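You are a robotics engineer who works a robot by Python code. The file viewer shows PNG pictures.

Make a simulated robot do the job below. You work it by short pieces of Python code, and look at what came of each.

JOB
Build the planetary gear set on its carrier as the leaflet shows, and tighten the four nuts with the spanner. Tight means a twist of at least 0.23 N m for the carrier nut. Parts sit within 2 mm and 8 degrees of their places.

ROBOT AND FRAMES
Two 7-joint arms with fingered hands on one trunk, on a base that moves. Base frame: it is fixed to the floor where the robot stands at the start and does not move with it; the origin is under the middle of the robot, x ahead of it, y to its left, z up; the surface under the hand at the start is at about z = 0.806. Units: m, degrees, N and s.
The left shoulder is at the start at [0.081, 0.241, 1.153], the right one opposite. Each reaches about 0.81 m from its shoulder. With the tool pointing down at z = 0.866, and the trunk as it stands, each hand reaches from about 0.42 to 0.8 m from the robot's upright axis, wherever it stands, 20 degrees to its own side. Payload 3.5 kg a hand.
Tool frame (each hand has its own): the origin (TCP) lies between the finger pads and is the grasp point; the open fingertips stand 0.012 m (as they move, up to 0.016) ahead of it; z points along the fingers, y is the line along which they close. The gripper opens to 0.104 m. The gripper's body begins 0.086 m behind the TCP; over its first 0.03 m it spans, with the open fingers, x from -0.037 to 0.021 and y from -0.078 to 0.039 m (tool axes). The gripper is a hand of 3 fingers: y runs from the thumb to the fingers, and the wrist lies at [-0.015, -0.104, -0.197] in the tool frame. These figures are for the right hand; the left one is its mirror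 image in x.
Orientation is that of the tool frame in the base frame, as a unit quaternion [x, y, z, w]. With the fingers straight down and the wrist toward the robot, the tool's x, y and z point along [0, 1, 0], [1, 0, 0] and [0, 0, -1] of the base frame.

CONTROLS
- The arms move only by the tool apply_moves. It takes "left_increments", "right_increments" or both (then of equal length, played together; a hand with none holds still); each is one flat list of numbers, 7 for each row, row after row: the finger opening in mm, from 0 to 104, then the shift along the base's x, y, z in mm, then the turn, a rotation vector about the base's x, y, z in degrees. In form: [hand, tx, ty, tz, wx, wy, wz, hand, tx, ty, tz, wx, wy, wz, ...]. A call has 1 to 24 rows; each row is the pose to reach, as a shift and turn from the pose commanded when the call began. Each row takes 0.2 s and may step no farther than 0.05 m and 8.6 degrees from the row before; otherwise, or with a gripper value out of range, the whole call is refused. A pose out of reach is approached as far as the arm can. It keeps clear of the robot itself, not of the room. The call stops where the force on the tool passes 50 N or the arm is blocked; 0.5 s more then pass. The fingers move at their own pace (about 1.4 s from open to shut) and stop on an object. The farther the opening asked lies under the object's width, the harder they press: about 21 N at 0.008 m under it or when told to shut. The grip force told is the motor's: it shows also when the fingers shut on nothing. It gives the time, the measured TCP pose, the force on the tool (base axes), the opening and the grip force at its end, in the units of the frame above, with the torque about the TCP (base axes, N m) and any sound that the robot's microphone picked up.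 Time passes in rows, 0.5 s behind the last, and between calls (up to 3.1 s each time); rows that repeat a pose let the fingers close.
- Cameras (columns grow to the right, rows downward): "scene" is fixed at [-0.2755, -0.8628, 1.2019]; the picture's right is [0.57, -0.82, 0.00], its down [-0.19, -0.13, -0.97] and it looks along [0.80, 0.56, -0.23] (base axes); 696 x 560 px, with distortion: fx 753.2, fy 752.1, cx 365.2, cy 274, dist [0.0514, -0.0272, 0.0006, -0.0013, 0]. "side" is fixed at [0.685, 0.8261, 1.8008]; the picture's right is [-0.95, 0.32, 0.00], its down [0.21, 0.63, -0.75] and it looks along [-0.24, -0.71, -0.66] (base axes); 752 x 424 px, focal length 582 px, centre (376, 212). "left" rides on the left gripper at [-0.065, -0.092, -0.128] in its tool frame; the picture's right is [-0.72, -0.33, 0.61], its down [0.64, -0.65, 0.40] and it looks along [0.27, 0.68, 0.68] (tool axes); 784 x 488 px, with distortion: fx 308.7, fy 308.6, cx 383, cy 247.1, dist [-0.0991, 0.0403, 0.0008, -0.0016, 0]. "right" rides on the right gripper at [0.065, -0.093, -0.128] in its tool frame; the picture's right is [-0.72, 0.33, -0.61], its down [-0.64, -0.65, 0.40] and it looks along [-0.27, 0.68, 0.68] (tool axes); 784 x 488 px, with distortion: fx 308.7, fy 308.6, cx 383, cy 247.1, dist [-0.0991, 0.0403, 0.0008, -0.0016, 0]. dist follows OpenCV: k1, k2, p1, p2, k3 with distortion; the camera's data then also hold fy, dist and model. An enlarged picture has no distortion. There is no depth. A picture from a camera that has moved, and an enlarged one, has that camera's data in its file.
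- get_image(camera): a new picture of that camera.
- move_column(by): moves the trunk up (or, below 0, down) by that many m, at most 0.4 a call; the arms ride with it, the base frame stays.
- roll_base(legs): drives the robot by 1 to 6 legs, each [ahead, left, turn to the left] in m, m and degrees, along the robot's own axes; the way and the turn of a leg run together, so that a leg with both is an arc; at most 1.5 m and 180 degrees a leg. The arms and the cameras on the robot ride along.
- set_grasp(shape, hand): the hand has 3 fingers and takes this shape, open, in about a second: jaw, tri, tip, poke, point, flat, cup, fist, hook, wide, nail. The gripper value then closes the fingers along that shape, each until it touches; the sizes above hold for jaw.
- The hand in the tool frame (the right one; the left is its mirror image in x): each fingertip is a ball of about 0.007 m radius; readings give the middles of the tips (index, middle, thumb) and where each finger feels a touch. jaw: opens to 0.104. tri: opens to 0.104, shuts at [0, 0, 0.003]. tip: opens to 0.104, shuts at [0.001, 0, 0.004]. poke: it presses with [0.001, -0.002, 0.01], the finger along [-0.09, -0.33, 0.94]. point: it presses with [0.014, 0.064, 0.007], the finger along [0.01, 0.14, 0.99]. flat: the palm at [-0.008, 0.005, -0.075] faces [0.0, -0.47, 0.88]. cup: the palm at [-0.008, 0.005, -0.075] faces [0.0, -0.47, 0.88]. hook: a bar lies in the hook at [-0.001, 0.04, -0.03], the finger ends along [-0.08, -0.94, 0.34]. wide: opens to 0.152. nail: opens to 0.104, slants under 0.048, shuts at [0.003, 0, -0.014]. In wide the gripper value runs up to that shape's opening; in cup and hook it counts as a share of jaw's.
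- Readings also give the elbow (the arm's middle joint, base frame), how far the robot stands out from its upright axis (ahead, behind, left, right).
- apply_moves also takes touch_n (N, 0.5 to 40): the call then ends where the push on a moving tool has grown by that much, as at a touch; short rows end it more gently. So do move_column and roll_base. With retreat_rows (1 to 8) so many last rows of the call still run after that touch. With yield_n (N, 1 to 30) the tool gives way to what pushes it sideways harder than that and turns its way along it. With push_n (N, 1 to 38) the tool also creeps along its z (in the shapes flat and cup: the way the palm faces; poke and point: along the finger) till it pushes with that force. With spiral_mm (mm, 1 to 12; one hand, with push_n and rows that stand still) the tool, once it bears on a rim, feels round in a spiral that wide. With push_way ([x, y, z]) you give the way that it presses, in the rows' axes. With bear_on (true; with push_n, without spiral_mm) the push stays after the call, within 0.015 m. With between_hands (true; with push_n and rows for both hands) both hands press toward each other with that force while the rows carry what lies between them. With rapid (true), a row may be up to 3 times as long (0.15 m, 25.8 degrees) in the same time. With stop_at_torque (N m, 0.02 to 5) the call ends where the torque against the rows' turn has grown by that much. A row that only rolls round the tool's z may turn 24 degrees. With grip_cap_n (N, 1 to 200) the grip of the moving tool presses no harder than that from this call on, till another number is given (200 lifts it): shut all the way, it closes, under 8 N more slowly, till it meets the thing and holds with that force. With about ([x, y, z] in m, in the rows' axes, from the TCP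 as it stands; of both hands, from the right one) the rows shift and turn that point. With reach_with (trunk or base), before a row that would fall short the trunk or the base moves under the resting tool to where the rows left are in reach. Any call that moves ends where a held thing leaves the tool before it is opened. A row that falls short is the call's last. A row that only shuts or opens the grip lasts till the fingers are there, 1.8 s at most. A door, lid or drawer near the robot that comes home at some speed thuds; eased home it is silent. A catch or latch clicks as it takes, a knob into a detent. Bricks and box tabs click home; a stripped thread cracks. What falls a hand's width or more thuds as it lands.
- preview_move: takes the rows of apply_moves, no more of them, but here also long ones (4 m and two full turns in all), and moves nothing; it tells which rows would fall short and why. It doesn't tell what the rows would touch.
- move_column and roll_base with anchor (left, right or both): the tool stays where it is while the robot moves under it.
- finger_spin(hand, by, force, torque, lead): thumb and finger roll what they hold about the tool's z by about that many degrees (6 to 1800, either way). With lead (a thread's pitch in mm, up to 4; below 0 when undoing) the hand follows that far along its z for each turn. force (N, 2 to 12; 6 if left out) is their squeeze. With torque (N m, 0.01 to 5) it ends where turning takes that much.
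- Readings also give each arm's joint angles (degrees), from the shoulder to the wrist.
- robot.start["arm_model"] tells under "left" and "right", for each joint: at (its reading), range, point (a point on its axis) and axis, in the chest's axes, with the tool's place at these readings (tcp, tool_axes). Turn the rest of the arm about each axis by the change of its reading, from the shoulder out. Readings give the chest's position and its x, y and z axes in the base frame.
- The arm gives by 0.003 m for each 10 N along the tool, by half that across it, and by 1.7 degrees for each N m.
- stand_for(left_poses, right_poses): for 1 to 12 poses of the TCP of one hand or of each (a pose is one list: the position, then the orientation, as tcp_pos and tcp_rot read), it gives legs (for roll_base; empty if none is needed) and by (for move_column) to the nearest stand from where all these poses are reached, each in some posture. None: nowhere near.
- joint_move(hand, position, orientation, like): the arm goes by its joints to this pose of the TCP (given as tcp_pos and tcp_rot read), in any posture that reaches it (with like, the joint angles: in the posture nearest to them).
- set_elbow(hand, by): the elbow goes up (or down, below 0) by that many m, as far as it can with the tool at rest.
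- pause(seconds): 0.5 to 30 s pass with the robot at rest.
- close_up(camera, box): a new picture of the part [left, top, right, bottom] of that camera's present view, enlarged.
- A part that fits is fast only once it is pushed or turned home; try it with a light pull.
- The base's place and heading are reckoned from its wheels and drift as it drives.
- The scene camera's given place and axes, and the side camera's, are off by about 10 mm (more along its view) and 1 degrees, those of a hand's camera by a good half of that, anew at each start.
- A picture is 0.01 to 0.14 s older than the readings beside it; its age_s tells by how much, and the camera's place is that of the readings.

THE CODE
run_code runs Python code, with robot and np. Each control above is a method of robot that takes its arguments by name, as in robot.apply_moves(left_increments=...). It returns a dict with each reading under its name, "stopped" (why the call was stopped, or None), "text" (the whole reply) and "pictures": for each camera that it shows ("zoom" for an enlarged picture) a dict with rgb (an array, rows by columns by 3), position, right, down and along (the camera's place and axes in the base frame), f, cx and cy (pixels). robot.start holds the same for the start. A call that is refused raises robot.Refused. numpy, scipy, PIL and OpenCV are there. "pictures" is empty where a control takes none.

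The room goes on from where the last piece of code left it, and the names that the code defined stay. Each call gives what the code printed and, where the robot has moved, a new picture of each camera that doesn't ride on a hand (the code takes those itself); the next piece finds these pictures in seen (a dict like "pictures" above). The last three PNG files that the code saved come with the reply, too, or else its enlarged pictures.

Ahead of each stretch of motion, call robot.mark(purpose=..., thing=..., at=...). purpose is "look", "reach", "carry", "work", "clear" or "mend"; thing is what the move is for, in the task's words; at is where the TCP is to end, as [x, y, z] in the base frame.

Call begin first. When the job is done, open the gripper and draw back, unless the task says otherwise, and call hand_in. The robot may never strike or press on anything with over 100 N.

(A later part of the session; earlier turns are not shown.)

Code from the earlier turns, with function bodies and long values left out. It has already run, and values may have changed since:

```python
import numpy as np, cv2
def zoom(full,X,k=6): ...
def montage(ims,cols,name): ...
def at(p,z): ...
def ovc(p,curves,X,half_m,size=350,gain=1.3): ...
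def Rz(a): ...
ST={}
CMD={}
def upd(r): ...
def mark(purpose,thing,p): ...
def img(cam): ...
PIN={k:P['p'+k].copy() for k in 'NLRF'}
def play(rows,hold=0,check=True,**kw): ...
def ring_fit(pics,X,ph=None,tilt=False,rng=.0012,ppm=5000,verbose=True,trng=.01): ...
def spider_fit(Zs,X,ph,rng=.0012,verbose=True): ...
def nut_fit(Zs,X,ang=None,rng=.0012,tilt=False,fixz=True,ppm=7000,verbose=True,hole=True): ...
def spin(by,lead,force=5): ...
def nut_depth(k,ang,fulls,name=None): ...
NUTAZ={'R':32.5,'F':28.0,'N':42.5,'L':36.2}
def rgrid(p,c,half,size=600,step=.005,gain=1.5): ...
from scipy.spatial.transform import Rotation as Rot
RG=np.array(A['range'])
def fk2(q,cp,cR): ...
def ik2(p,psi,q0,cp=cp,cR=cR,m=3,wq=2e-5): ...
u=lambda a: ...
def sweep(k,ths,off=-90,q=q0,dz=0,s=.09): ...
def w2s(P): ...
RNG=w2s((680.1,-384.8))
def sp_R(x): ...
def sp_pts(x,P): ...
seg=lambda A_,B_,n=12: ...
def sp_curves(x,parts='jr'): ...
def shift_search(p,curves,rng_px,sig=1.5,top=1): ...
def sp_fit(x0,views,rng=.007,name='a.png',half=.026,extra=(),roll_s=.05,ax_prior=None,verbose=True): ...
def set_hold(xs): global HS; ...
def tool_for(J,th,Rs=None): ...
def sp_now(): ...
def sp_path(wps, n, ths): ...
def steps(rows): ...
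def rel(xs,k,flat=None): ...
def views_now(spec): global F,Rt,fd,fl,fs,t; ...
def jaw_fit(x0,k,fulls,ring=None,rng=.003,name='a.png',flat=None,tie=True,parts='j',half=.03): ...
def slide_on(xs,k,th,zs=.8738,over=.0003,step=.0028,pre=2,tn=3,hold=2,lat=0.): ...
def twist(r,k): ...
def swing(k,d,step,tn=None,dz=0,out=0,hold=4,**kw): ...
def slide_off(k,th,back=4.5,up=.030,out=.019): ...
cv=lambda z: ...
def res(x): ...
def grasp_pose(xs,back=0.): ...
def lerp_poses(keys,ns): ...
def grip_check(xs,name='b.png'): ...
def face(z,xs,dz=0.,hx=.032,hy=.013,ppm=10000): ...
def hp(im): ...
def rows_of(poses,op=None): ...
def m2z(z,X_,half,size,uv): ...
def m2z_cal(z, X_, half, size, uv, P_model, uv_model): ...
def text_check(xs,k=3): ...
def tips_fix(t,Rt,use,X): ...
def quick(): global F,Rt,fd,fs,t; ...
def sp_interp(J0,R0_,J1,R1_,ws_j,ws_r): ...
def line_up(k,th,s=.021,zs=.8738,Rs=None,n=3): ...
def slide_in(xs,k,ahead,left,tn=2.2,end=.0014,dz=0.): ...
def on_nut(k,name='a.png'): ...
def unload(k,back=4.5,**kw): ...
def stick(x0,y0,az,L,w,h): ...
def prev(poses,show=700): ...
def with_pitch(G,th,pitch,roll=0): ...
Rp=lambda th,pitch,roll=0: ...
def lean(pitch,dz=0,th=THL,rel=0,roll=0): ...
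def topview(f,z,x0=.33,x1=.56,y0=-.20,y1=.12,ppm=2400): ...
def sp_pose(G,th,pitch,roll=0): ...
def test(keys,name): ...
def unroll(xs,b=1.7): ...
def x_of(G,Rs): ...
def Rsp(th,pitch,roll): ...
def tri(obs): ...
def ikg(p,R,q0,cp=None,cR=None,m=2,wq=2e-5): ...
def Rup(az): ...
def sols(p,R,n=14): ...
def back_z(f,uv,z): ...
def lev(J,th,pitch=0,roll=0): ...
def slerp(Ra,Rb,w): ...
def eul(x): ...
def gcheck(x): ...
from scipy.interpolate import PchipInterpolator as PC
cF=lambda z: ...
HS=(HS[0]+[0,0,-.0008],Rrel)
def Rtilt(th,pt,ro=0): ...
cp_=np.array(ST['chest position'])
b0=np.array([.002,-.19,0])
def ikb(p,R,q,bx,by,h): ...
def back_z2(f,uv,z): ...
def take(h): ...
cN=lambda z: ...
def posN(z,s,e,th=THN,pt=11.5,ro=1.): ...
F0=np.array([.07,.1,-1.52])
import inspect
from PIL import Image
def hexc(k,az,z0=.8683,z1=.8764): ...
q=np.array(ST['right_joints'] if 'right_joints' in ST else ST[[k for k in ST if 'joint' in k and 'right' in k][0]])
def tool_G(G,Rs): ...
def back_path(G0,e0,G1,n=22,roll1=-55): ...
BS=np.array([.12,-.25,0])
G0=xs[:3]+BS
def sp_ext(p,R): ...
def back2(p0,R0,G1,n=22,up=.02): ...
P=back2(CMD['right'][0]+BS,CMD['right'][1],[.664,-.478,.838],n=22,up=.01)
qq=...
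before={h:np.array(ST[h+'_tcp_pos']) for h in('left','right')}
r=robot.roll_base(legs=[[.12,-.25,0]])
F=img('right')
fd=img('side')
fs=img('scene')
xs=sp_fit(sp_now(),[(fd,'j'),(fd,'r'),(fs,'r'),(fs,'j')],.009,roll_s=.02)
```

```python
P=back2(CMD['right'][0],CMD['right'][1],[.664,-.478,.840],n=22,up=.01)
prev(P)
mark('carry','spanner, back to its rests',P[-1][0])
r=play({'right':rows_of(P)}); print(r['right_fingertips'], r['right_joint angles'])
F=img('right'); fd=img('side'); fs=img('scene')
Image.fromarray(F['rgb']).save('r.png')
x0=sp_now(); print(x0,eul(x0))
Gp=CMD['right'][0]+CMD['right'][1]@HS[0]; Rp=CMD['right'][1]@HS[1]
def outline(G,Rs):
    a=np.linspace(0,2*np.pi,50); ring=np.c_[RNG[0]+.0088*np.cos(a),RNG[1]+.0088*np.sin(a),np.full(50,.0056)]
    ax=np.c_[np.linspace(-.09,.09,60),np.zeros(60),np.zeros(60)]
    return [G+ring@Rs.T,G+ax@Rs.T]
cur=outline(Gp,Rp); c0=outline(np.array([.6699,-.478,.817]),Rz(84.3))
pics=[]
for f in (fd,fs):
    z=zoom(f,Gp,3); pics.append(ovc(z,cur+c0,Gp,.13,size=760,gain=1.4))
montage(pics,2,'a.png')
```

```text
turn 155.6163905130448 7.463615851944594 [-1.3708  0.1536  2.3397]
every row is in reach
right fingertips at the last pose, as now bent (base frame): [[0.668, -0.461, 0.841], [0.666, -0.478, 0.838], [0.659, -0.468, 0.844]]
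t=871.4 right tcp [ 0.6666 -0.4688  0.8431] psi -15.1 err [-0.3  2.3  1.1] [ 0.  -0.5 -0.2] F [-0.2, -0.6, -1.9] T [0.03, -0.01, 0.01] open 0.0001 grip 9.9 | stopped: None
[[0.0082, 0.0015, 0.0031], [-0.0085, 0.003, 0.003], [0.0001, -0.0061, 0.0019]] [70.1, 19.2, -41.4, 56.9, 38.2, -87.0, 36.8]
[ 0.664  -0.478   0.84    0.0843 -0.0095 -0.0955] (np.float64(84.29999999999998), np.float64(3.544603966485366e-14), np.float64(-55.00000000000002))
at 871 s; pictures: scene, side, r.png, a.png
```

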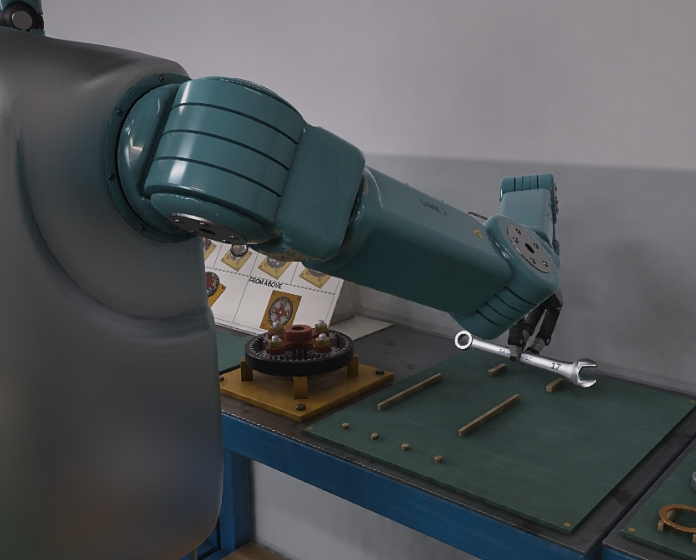

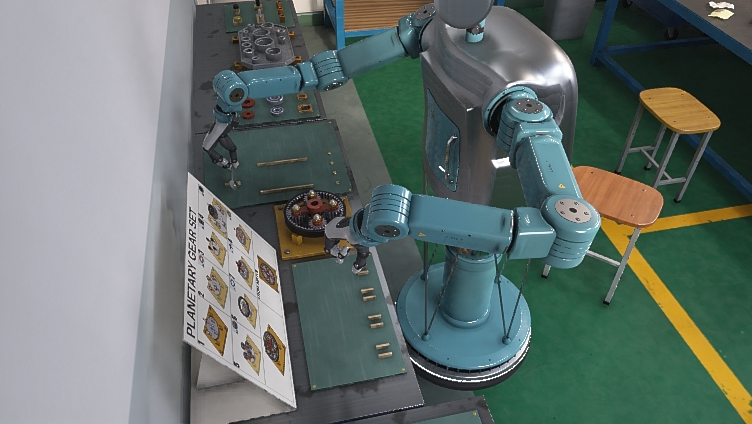

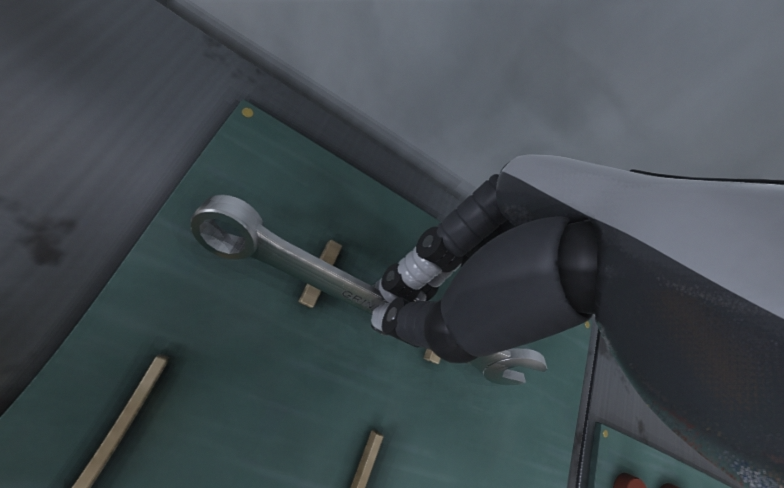

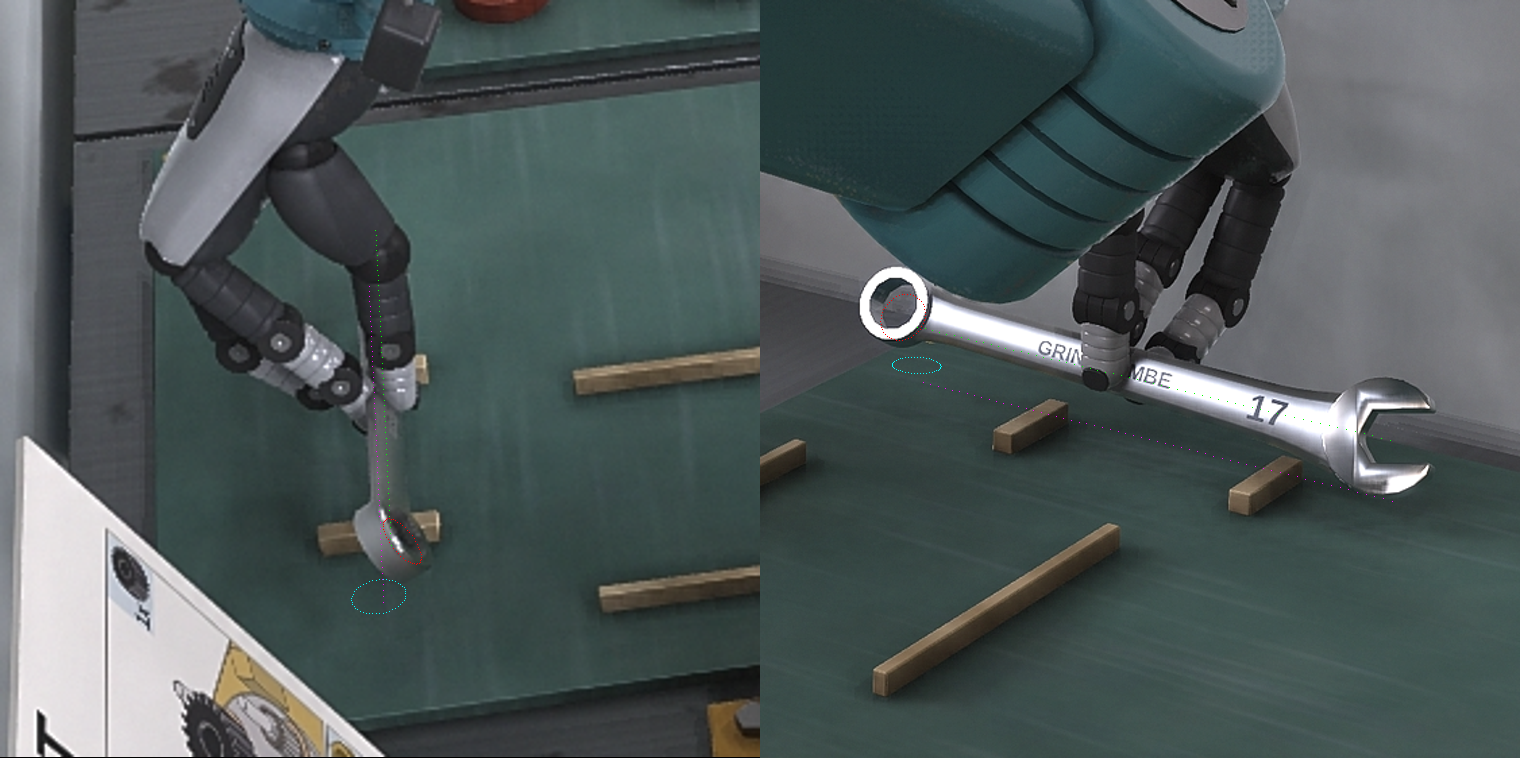

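```python
xs=sp_fit(x_of(Gp+[0,.002,.001],Rsp(84.3,2,-55)),[(fs,'r'),(fs,'j'),(fd,'r')],.007,roll_s=.05); print(eul(xs))
xh=sp_fit(xs,[(F,'r'),(F,'j')],.007,roll_s=.05,name='b.png'); print(eul(xh), xh[:3])
print(ST['right_tcp_pos'],CMD['right'][0],F0)
```

```text
scene r [-1.3 -0.3] 0.77;   scene j [0.7 0.5] 0.68;   side r [1. 0.] 0.48;
 spanner G [ 0.6662 -0.4747  0.8401] J [ 0.6626 -0.5657  0.8378] theta 84.94 pitch(ring up) 3.13 roll -47.56 [0.9, 0.88, 0.71]
(np.float64(86.61189373002169), np.float64(3.13112946643783), np.float64(-56.2389939181097))
   right r [0.3 0.3] 0.31;   right j [-1.2 -7. ] 0.39;
 spanner G [ 0.6694 -0.4756  0.8405] J [ 0.6695 -0.5665  0.8341] theta 85.76 pitch(ring up) 5.74 roll -48.32 [0.49, 0.42]
(np.float64(88.95186081108959), np.float64(5.752523895233254), np.float64(-57.959245782936804)) [ 0.6694 -0.4756  0.8405]
[0.6666, -0.4688, 0.8431] [ 0.6669 -0.4711  0.842 ] [ 0.07  0.1  -1.52]
at 871 s; pictures: a.png, b.png
```

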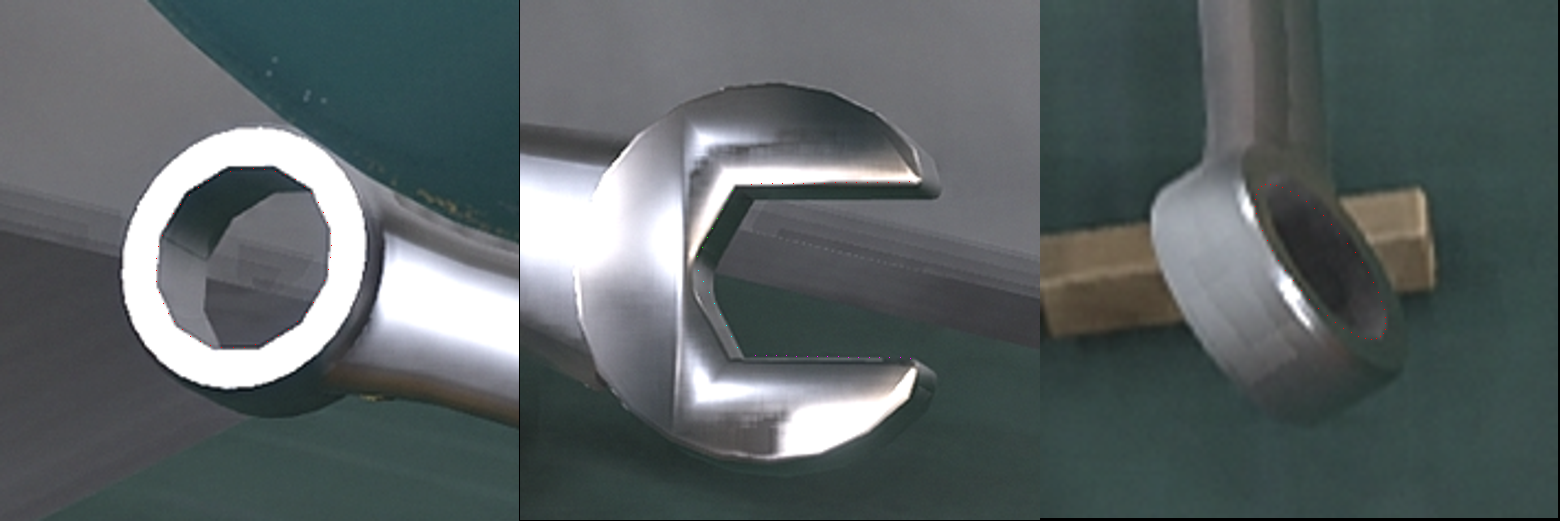

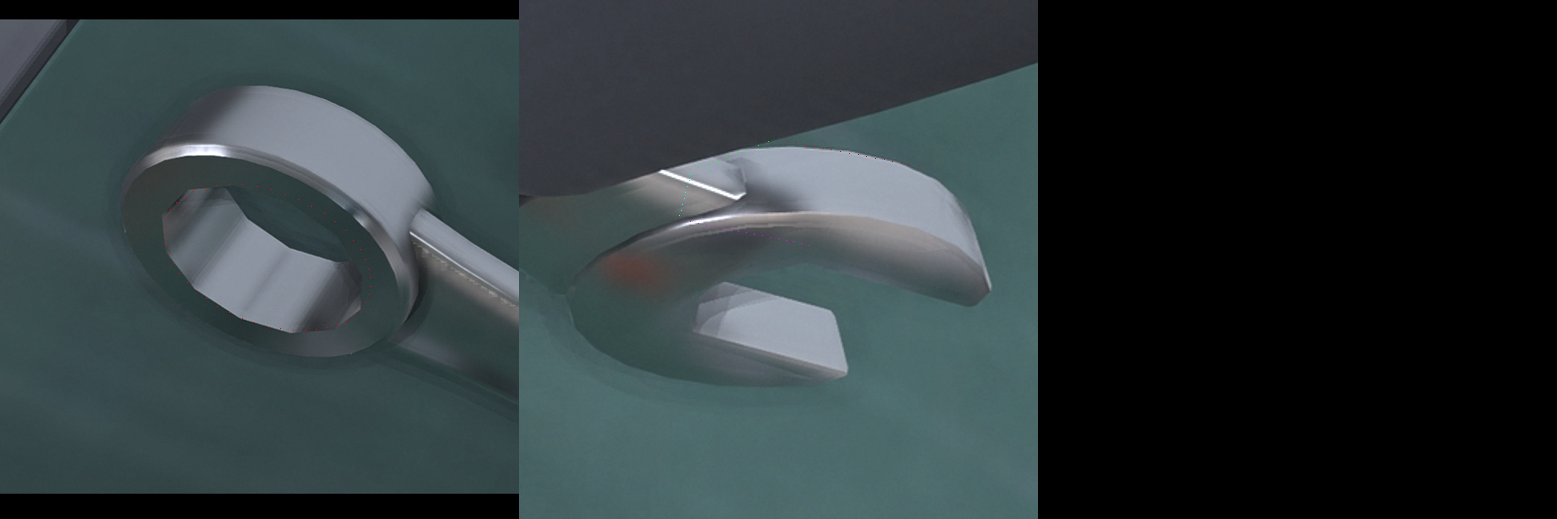

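```python
set_hold(xs); e0=np.array(eul(xs)); e1=np.array([84.3,0,-55]); G1=np.array([.665,-.478,.8215]); P=[]
for w,z in [(.35,.837),(.7,.833),(1,.829),(1,.826),(1,.824),(1,.8225),(1,.8212)]:
    G=xs[:3]+w*(G1-xs[:3]); G[2]=z; P.append(tool_G(G,Rsp(*(e0+w*(e1-e0)))))
mark('carry','spanner, onto its rests',P[-1][0])
r=play({'right':rows_of(P)},touch_n=3); print(r['right_fingertips'],r.get('right_touch'))
F=img('right'); fd=img('side'); fs=img('scene')
xs=sp_fit(sp_now(),[(fs,'r'),(fs,'j'),(fd,'r')],.006,roll_s=.05); print(eul(xs))
Gp=xs[:3]
montage([ovc(zoom(fd,Gp,4),c0,Gp,.10,size=760,gain=1.4),ovc(zoom(fs,Gp,3),c0,Gp,.12,size=760,gain=1.4)],2,'b.png')
```

```text
t=873.0 right tcp [ 0.6648 -0.4736  0.8257] psi -18.8 err [-1.1  0.6  2.8] [ 0.1 -0.5 -0.3] F [-0.4, -0.4, -1.4] T [0.01, -0.01, 0.0] open 0.0001 grip 10.0 | stopped: None
[[0.0082, 0.0015, 0.0031], [-0.0085, 0.003, 0.003], [0.0001, -0.0061, 0.0019]] [[0.0081, -0.0012, 0.0028], [-0.0076, 0.0023, 0.0031], [0.0006, -0.0056, 0.0026]]
   scene r [1.3 0. ] 0.77;   scene j [ 1.2 -0.3] 0.64;   side r [ 0.  -0.5] 0.47;
 spanner G [ 0.6654 -0.4799  0.8218] J [ 0.6576 -0.5706  0.8249] theta 84.15 pitch(ring up) -0.19 roll -48.77 [1.0, 0.79, 0.45]
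(np.float64(84.0440914705545), np.float64(-0.1850919627249687), np.float64(-58.33995039840211))
at 873 s; pictures: scene, side, a.png, b.png
```

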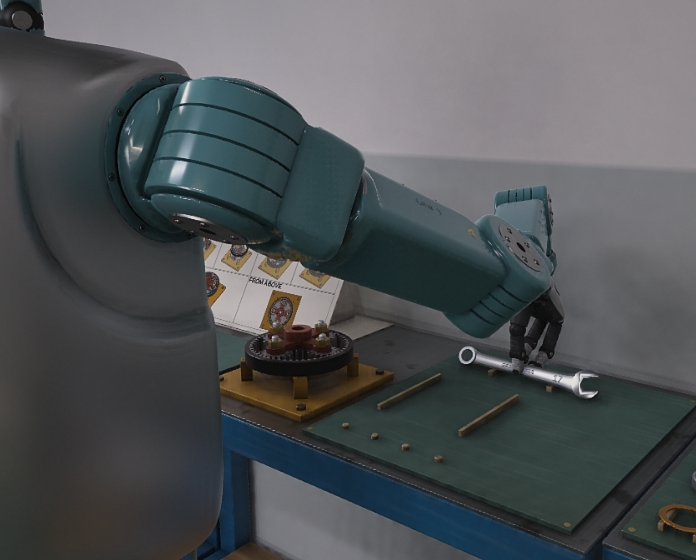

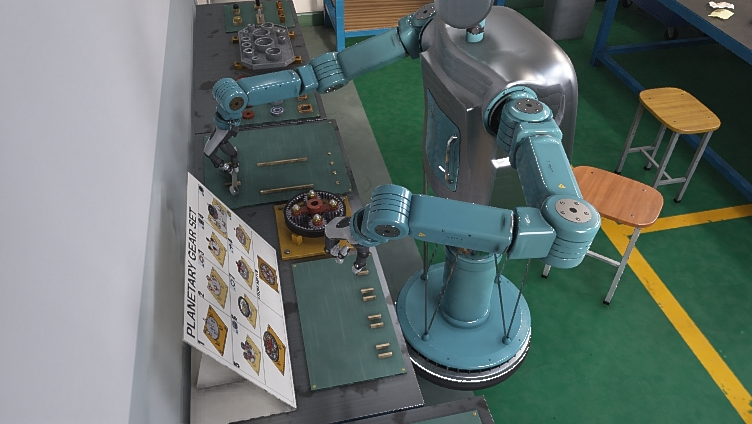

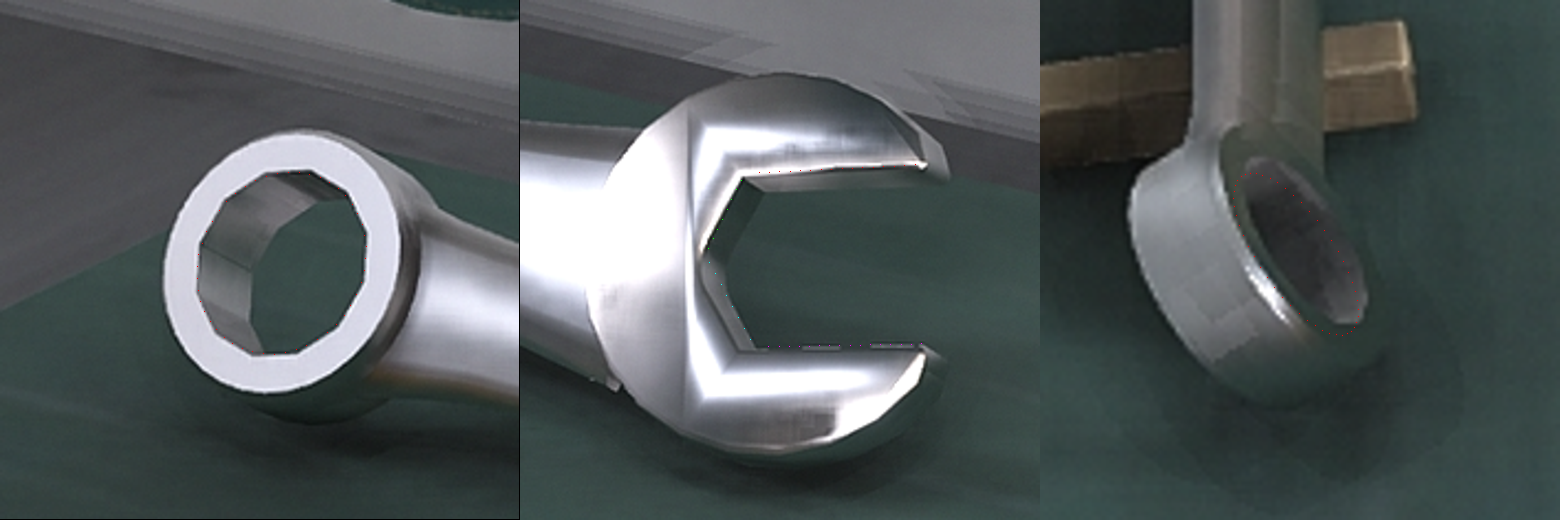

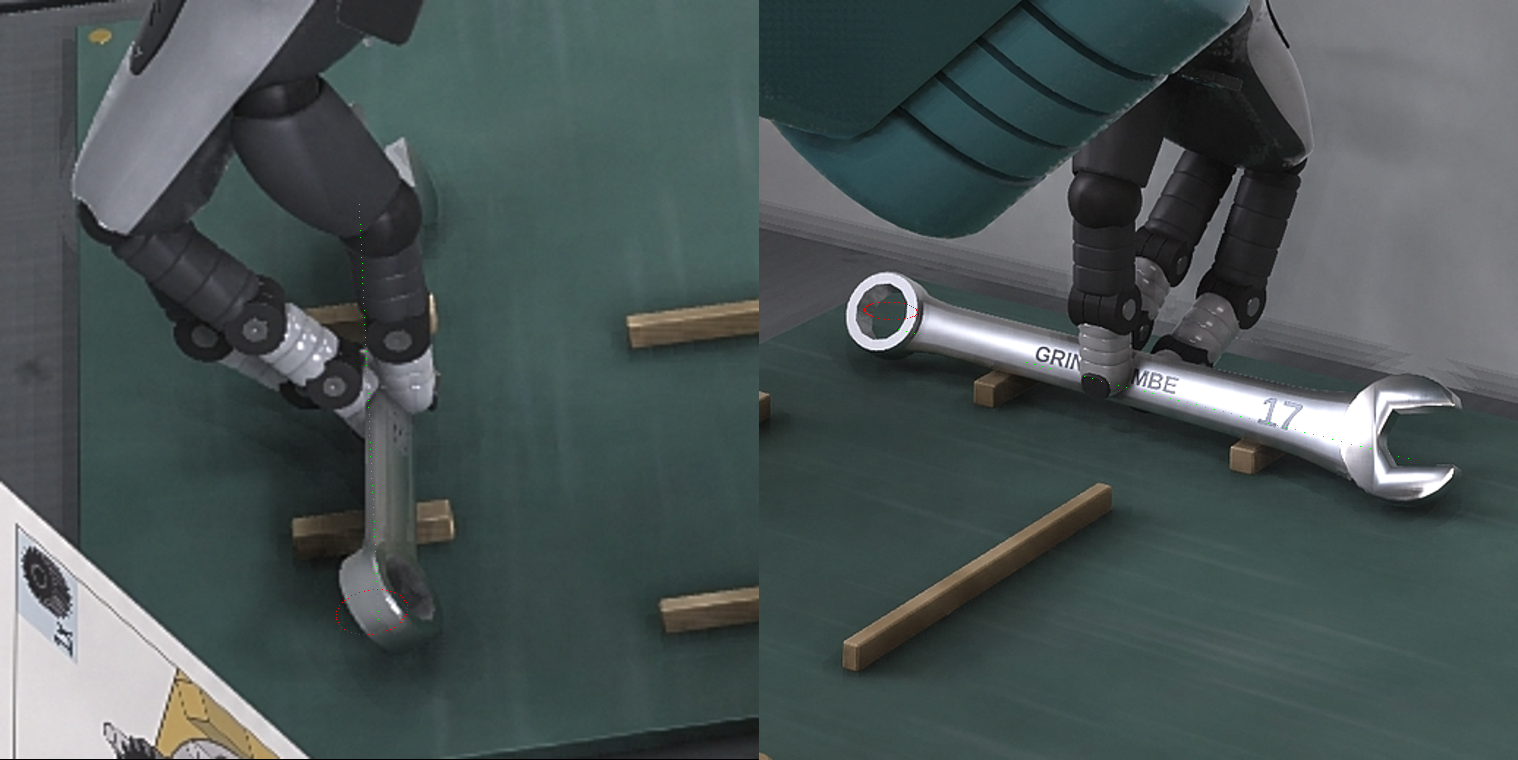

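```python
p0,R0=CMD['right']; print(R0.round(2))
rows=np.array([[0,0,0,-.8],[9,1,0,0.5],[15,3,0,2.5],[21,6,0,4.5],[27,10,0,7],[32,13,0,12],[34,13,0,26],[34,6,0,52],[34,-8,0,80]],float)
rows=np.c_[rows,np.zeros((len(rows),3))]
mark('clear','spanner',p0+rows[-1,1:4]/1000)
r=play({'right':rows}); print(r['right_fingertips'],r.get('right_touch'),[ (k,v) for k,v in r.items() if 'sound' in k or 'heard' in k])
F=img('right'); fd=img('side'); fs=img('scene')
montage([ovc(zoom(fd,Gp,4),c0,Gp,.10,size=760,gain=1.4),ovc(zoom(fs,Gp,3),c0,Gp,.12,size=760,gain=1.4)],2,'b.png')
```

```text
[[ 0.32  0.88 -0.36]
 [ 0.95 -0.3   0.11]
 [-0.01 -0.38 -0.93]]
t=875.2 right tcp [ 0.6571 -0.4693  0.9049] psi -18.7 err [-0.8  4.9  2. ] [-0.1 -0.8 -0.2] F [0.2, -0.3, 0.0] T [-0.02, 0.0, 0.01] open 0.0355 grip 0.2 | stopped: None
[[0.0086, 0.0244, 0.0037], [-0.0082, 0.0238, 0.0029], [-0.0003, -0.0249, 0.0033]] None []
at 875 s; pictures: scene, side, b.png
```

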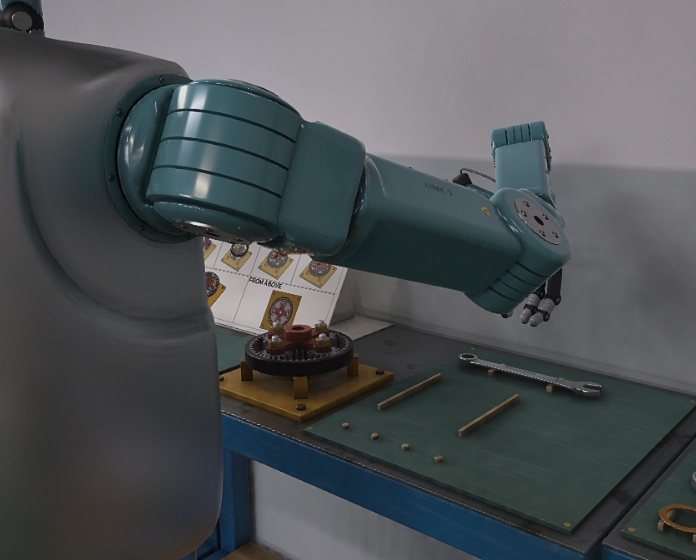

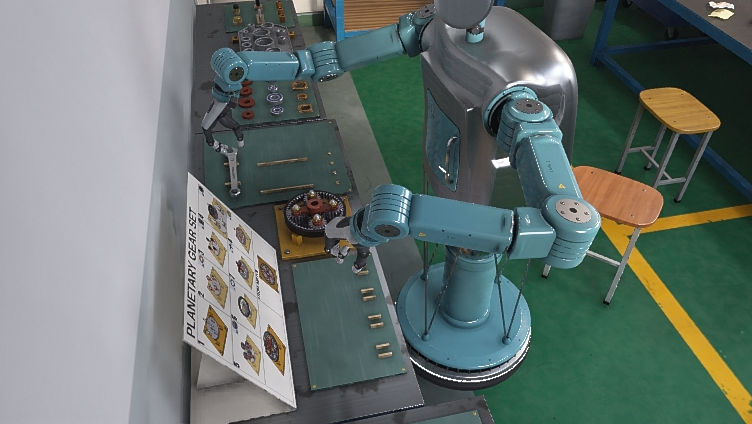

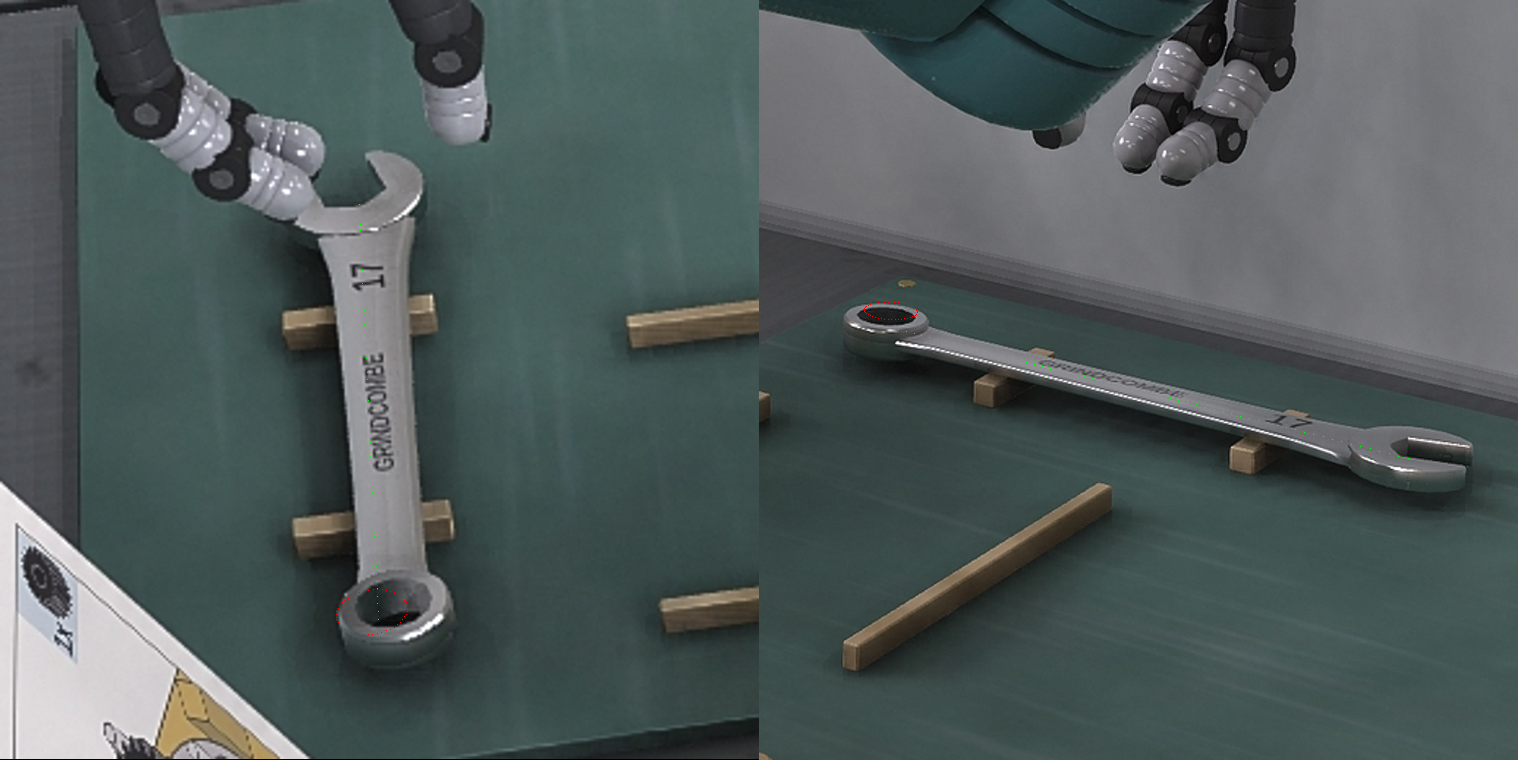

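```python
p0,R0=CMD['right']
rows=np.array([[40,-14,0,16],[48,-40,0,36],[56,-72,0,54],[60,-98,0,64],[60,-110,0,68]],float); rows=np.c_[rows,np.zeros((5,3))]
print(robot.preview_move(right_increments=rows.ravel().tolist())['text'][:200])
mark('clear','spanner',p0+rows[-1,1:4]/1000)
r=play({'right':rows})
F=img('right'); FL=img('left'); fd=img('side'); fs=img('scene')
Cc=np.array([.4988,-.2116,.855])
montage([ovc(zoom(fd,Cc,4),[],Cc,.11,size=760,gain=1.4),ovc(zoom(fs,Cc,3.5),[],Cc,.11,size=760,gain=1.6)],2,'a.png')
Image.fromarray(np.concatenate([FL['rgb'],F['rgb']],1)).save('r.png')
z=robot.close_up(camera='side',box=[175,165,305,415])['pictures']['zoom']['rgb']; Image.fromarray(z).rotate(-90,expand=True).save('b.png')
```

```text
every row is in reach
right fingertips at the last pose, as now bent (base frame): [[0.569, -0.471, 0.959], [0.564, -0.487, 0.96], [0.524, -0.465, 0.979]]
t=876.6 right tcp [ 0.5465 -0.4721  0.9713] psi -19.0 err [-1.4  2.1  0.4] [-0.1 -0.6 -0.4] F [-0.5, 0.3, 0.8] T [0.01, 0.02, 0.01] open 0.0579 grip 0.0 | stopped: None
at 877 s; pictures: scene, side, a.png, r.png, b.png
```

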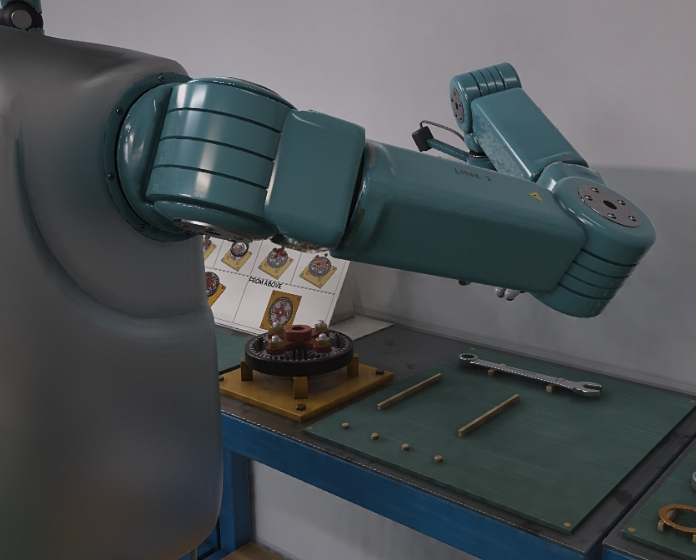

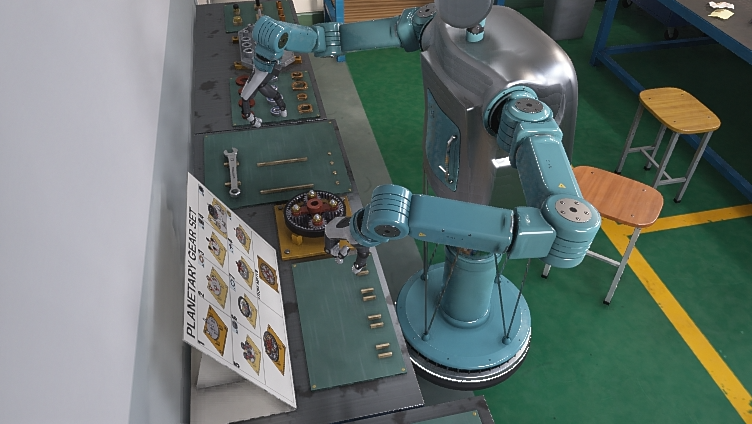

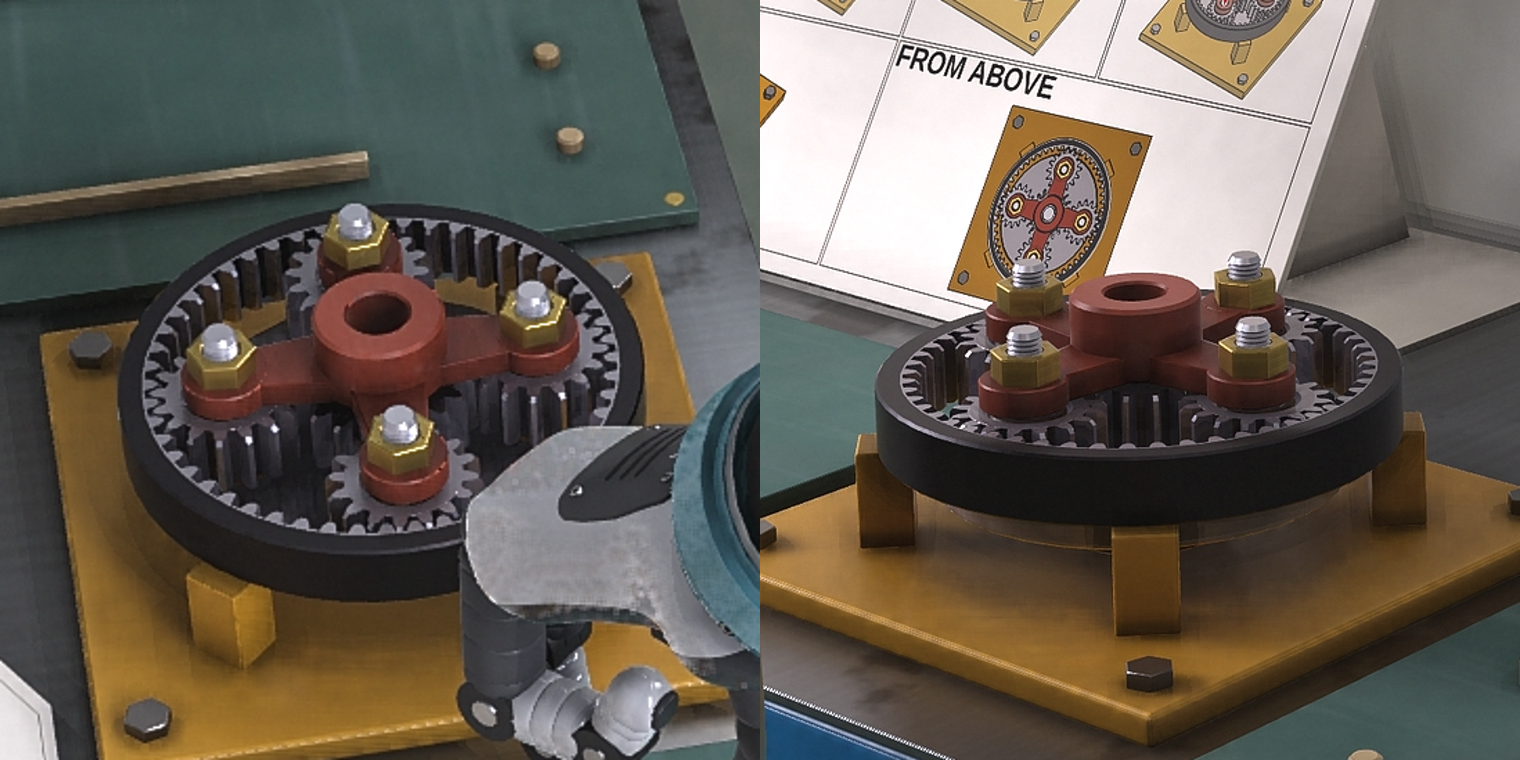

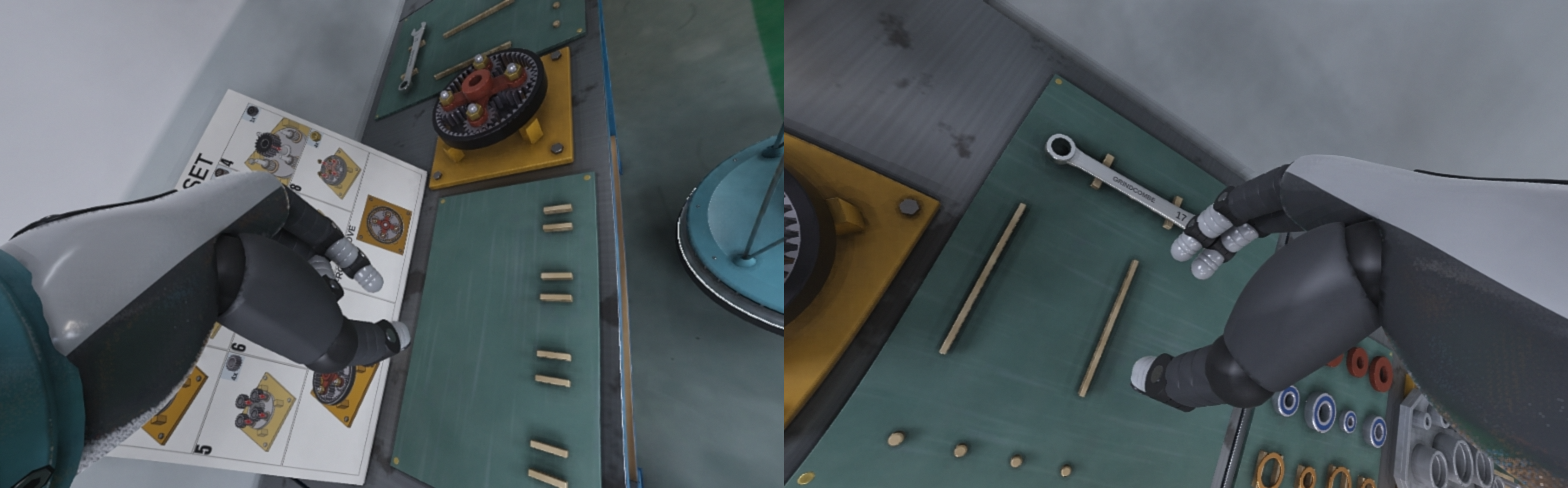

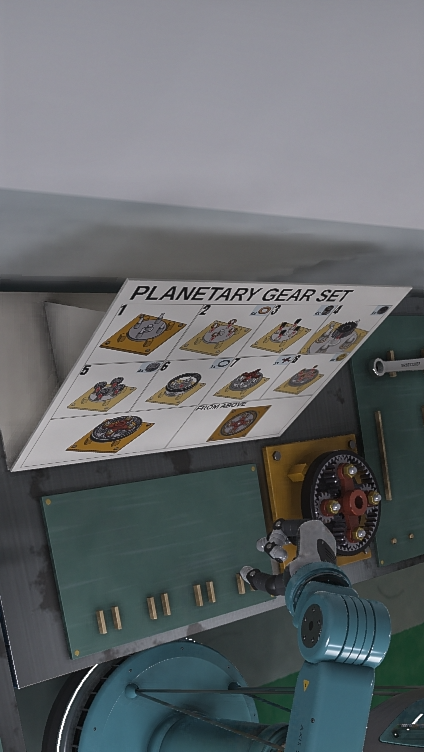

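```python
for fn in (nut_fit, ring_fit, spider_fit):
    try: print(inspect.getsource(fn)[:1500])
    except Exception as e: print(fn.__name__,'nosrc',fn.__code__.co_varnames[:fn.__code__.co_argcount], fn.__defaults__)
print(NUTAZ)
pics=[]
for f,k6 in ((fd,6),(fs,6)):
    for k in 'NLRF':
        X=at(PIN[k],.873); pics.append(ovc(zoom(f,X,k6),hexc(k,NUTAZ[k]),X,.02,size=390,gain=1.5))
montage(pics,4,'a.png')
```

```text
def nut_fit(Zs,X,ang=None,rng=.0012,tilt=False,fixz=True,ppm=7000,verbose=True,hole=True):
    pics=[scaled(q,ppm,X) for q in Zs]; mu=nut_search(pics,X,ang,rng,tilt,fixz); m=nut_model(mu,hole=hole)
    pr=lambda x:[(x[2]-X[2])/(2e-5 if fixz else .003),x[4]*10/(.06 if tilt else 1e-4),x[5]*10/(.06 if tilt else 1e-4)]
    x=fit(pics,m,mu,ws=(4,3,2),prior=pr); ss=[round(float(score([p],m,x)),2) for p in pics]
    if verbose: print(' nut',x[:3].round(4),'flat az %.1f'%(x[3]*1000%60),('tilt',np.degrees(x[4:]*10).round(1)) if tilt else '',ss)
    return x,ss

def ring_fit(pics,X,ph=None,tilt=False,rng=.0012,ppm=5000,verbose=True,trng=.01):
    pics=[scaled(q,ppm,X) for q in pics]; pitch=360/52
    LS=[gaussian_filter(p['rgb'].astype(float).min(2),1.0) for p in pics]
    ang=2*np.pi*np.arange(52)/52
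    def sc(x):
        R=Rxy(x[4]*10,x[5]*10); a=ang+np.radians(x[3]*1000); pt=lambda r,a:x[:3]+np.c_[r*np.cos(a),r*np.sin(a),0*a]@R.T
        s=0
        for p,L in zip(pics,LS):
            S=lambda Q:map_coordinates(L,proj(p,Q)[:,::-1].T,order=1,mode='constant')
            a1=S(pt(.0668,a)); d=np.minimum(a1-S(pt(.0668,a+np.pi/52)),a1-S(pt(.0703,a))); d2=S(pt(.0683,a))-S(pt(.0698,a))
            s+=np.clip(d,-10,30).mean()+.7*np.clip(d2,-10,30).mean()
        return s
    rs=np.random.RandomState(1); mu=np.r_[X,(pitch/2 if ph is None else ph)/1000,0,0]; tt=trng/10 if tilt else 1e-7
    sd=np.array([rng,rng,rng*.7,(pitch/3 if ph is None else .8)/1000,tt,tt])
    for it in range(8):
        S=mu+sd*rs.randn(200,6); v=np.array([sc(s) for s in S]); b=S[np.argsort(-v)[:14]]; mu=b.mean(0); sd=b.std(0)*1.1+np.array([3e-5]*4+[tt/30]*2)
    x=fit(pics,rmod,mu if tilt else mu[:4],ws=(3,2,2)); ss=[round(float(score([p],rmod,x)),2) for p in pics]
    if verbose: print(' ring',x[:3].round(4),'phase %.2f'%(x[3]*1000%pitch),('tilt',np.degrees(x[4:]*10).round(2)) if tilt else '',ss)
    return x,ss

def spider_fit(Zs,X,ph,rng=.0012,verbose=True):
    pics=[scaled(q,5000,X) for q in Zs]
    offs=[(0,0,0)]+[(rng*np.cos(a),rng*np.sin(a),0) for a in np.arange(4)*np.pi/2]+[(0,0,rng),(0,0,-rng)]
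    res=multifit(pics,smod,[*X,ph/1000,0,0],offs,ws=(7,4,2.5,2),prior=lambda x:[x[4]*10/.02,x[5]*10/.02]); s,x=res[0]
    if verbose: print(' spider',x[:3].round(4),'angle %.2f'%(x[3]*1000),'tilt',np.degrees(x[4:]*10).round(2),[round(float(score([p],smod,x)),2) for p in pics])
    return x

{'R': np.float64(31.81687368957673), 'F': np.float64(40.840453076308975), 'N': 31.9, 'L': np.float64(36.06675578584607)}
at 877 s; pictures: a.png
```

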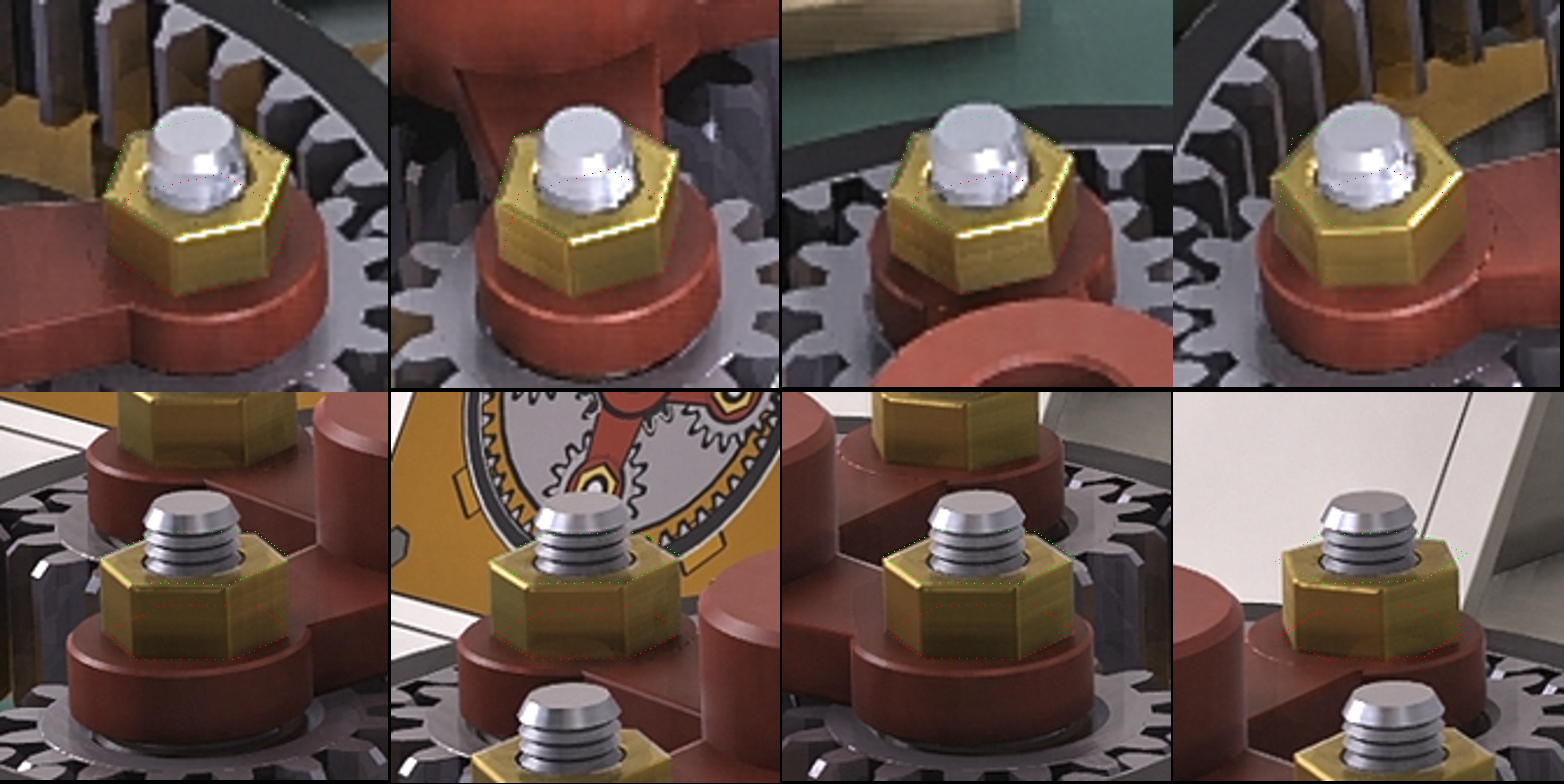

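```python
for k in 'NLRF':
    X=at(PIN[k],.8764); print(k,end=''); nut_fit([zoom(fd,X,6),zoom(fs,X,6)],X)
X=np.array([.4988,-.2116,.8592]); ring_fit([zoom(fd,X,4),zoom(fs,X,3.5)],X,tilt=True)
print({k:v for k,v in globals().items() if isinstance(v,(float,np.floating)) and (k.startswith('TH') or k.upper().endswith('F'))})
```

```text
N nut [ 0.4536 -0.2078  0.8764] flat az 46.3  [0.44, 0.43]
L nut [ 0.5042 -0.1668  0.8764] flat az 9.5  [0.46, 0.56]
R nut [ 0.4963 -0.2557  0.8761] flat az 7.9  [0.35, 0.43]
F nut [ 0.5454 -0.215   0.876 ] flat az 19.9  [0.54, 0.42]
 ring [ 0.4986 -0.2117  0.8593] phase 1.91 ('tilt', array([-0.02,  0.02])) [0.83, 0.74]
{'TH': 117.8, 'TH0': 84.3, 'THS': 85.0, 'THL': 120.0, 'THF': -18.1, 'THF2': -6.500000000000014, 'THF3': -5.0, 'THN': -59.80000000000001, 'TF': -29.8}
at 877 s; pictures: 4180_zoom.png, 4181_zoom.png, 4182_zoom.png
```

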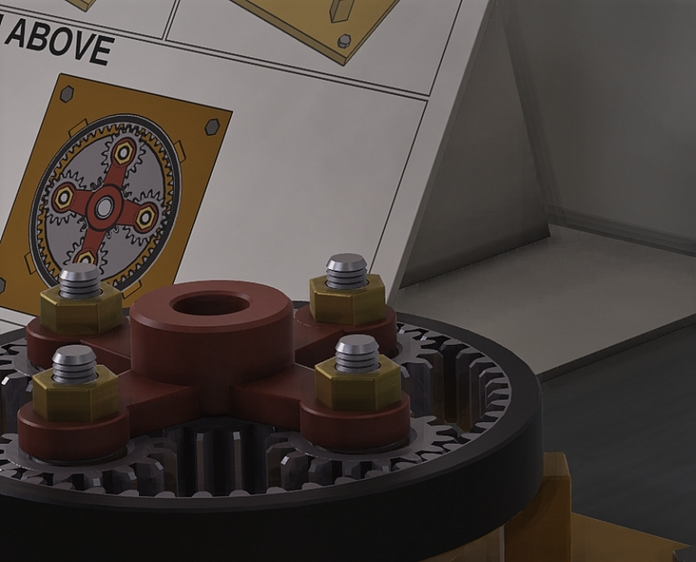

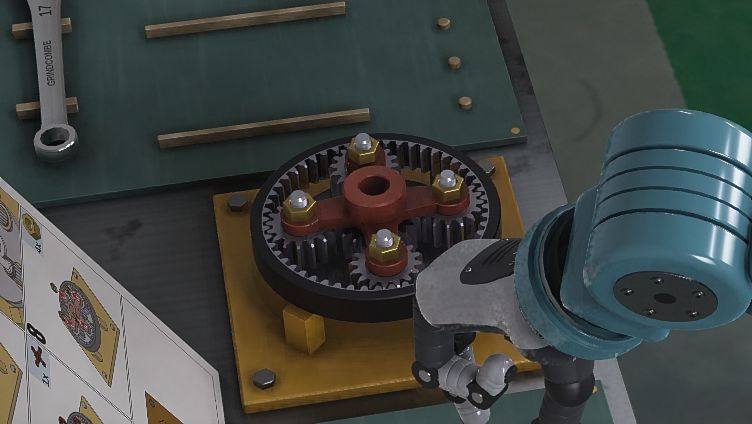

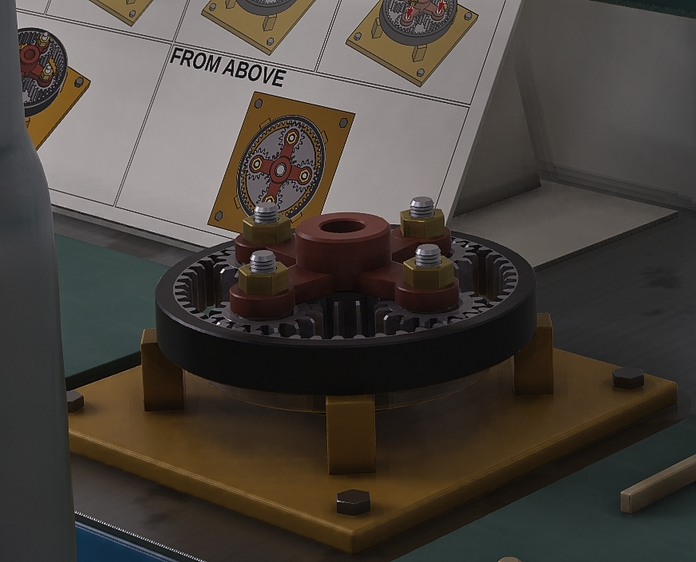

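Request:
hand_in()

```text
Handed in.
```

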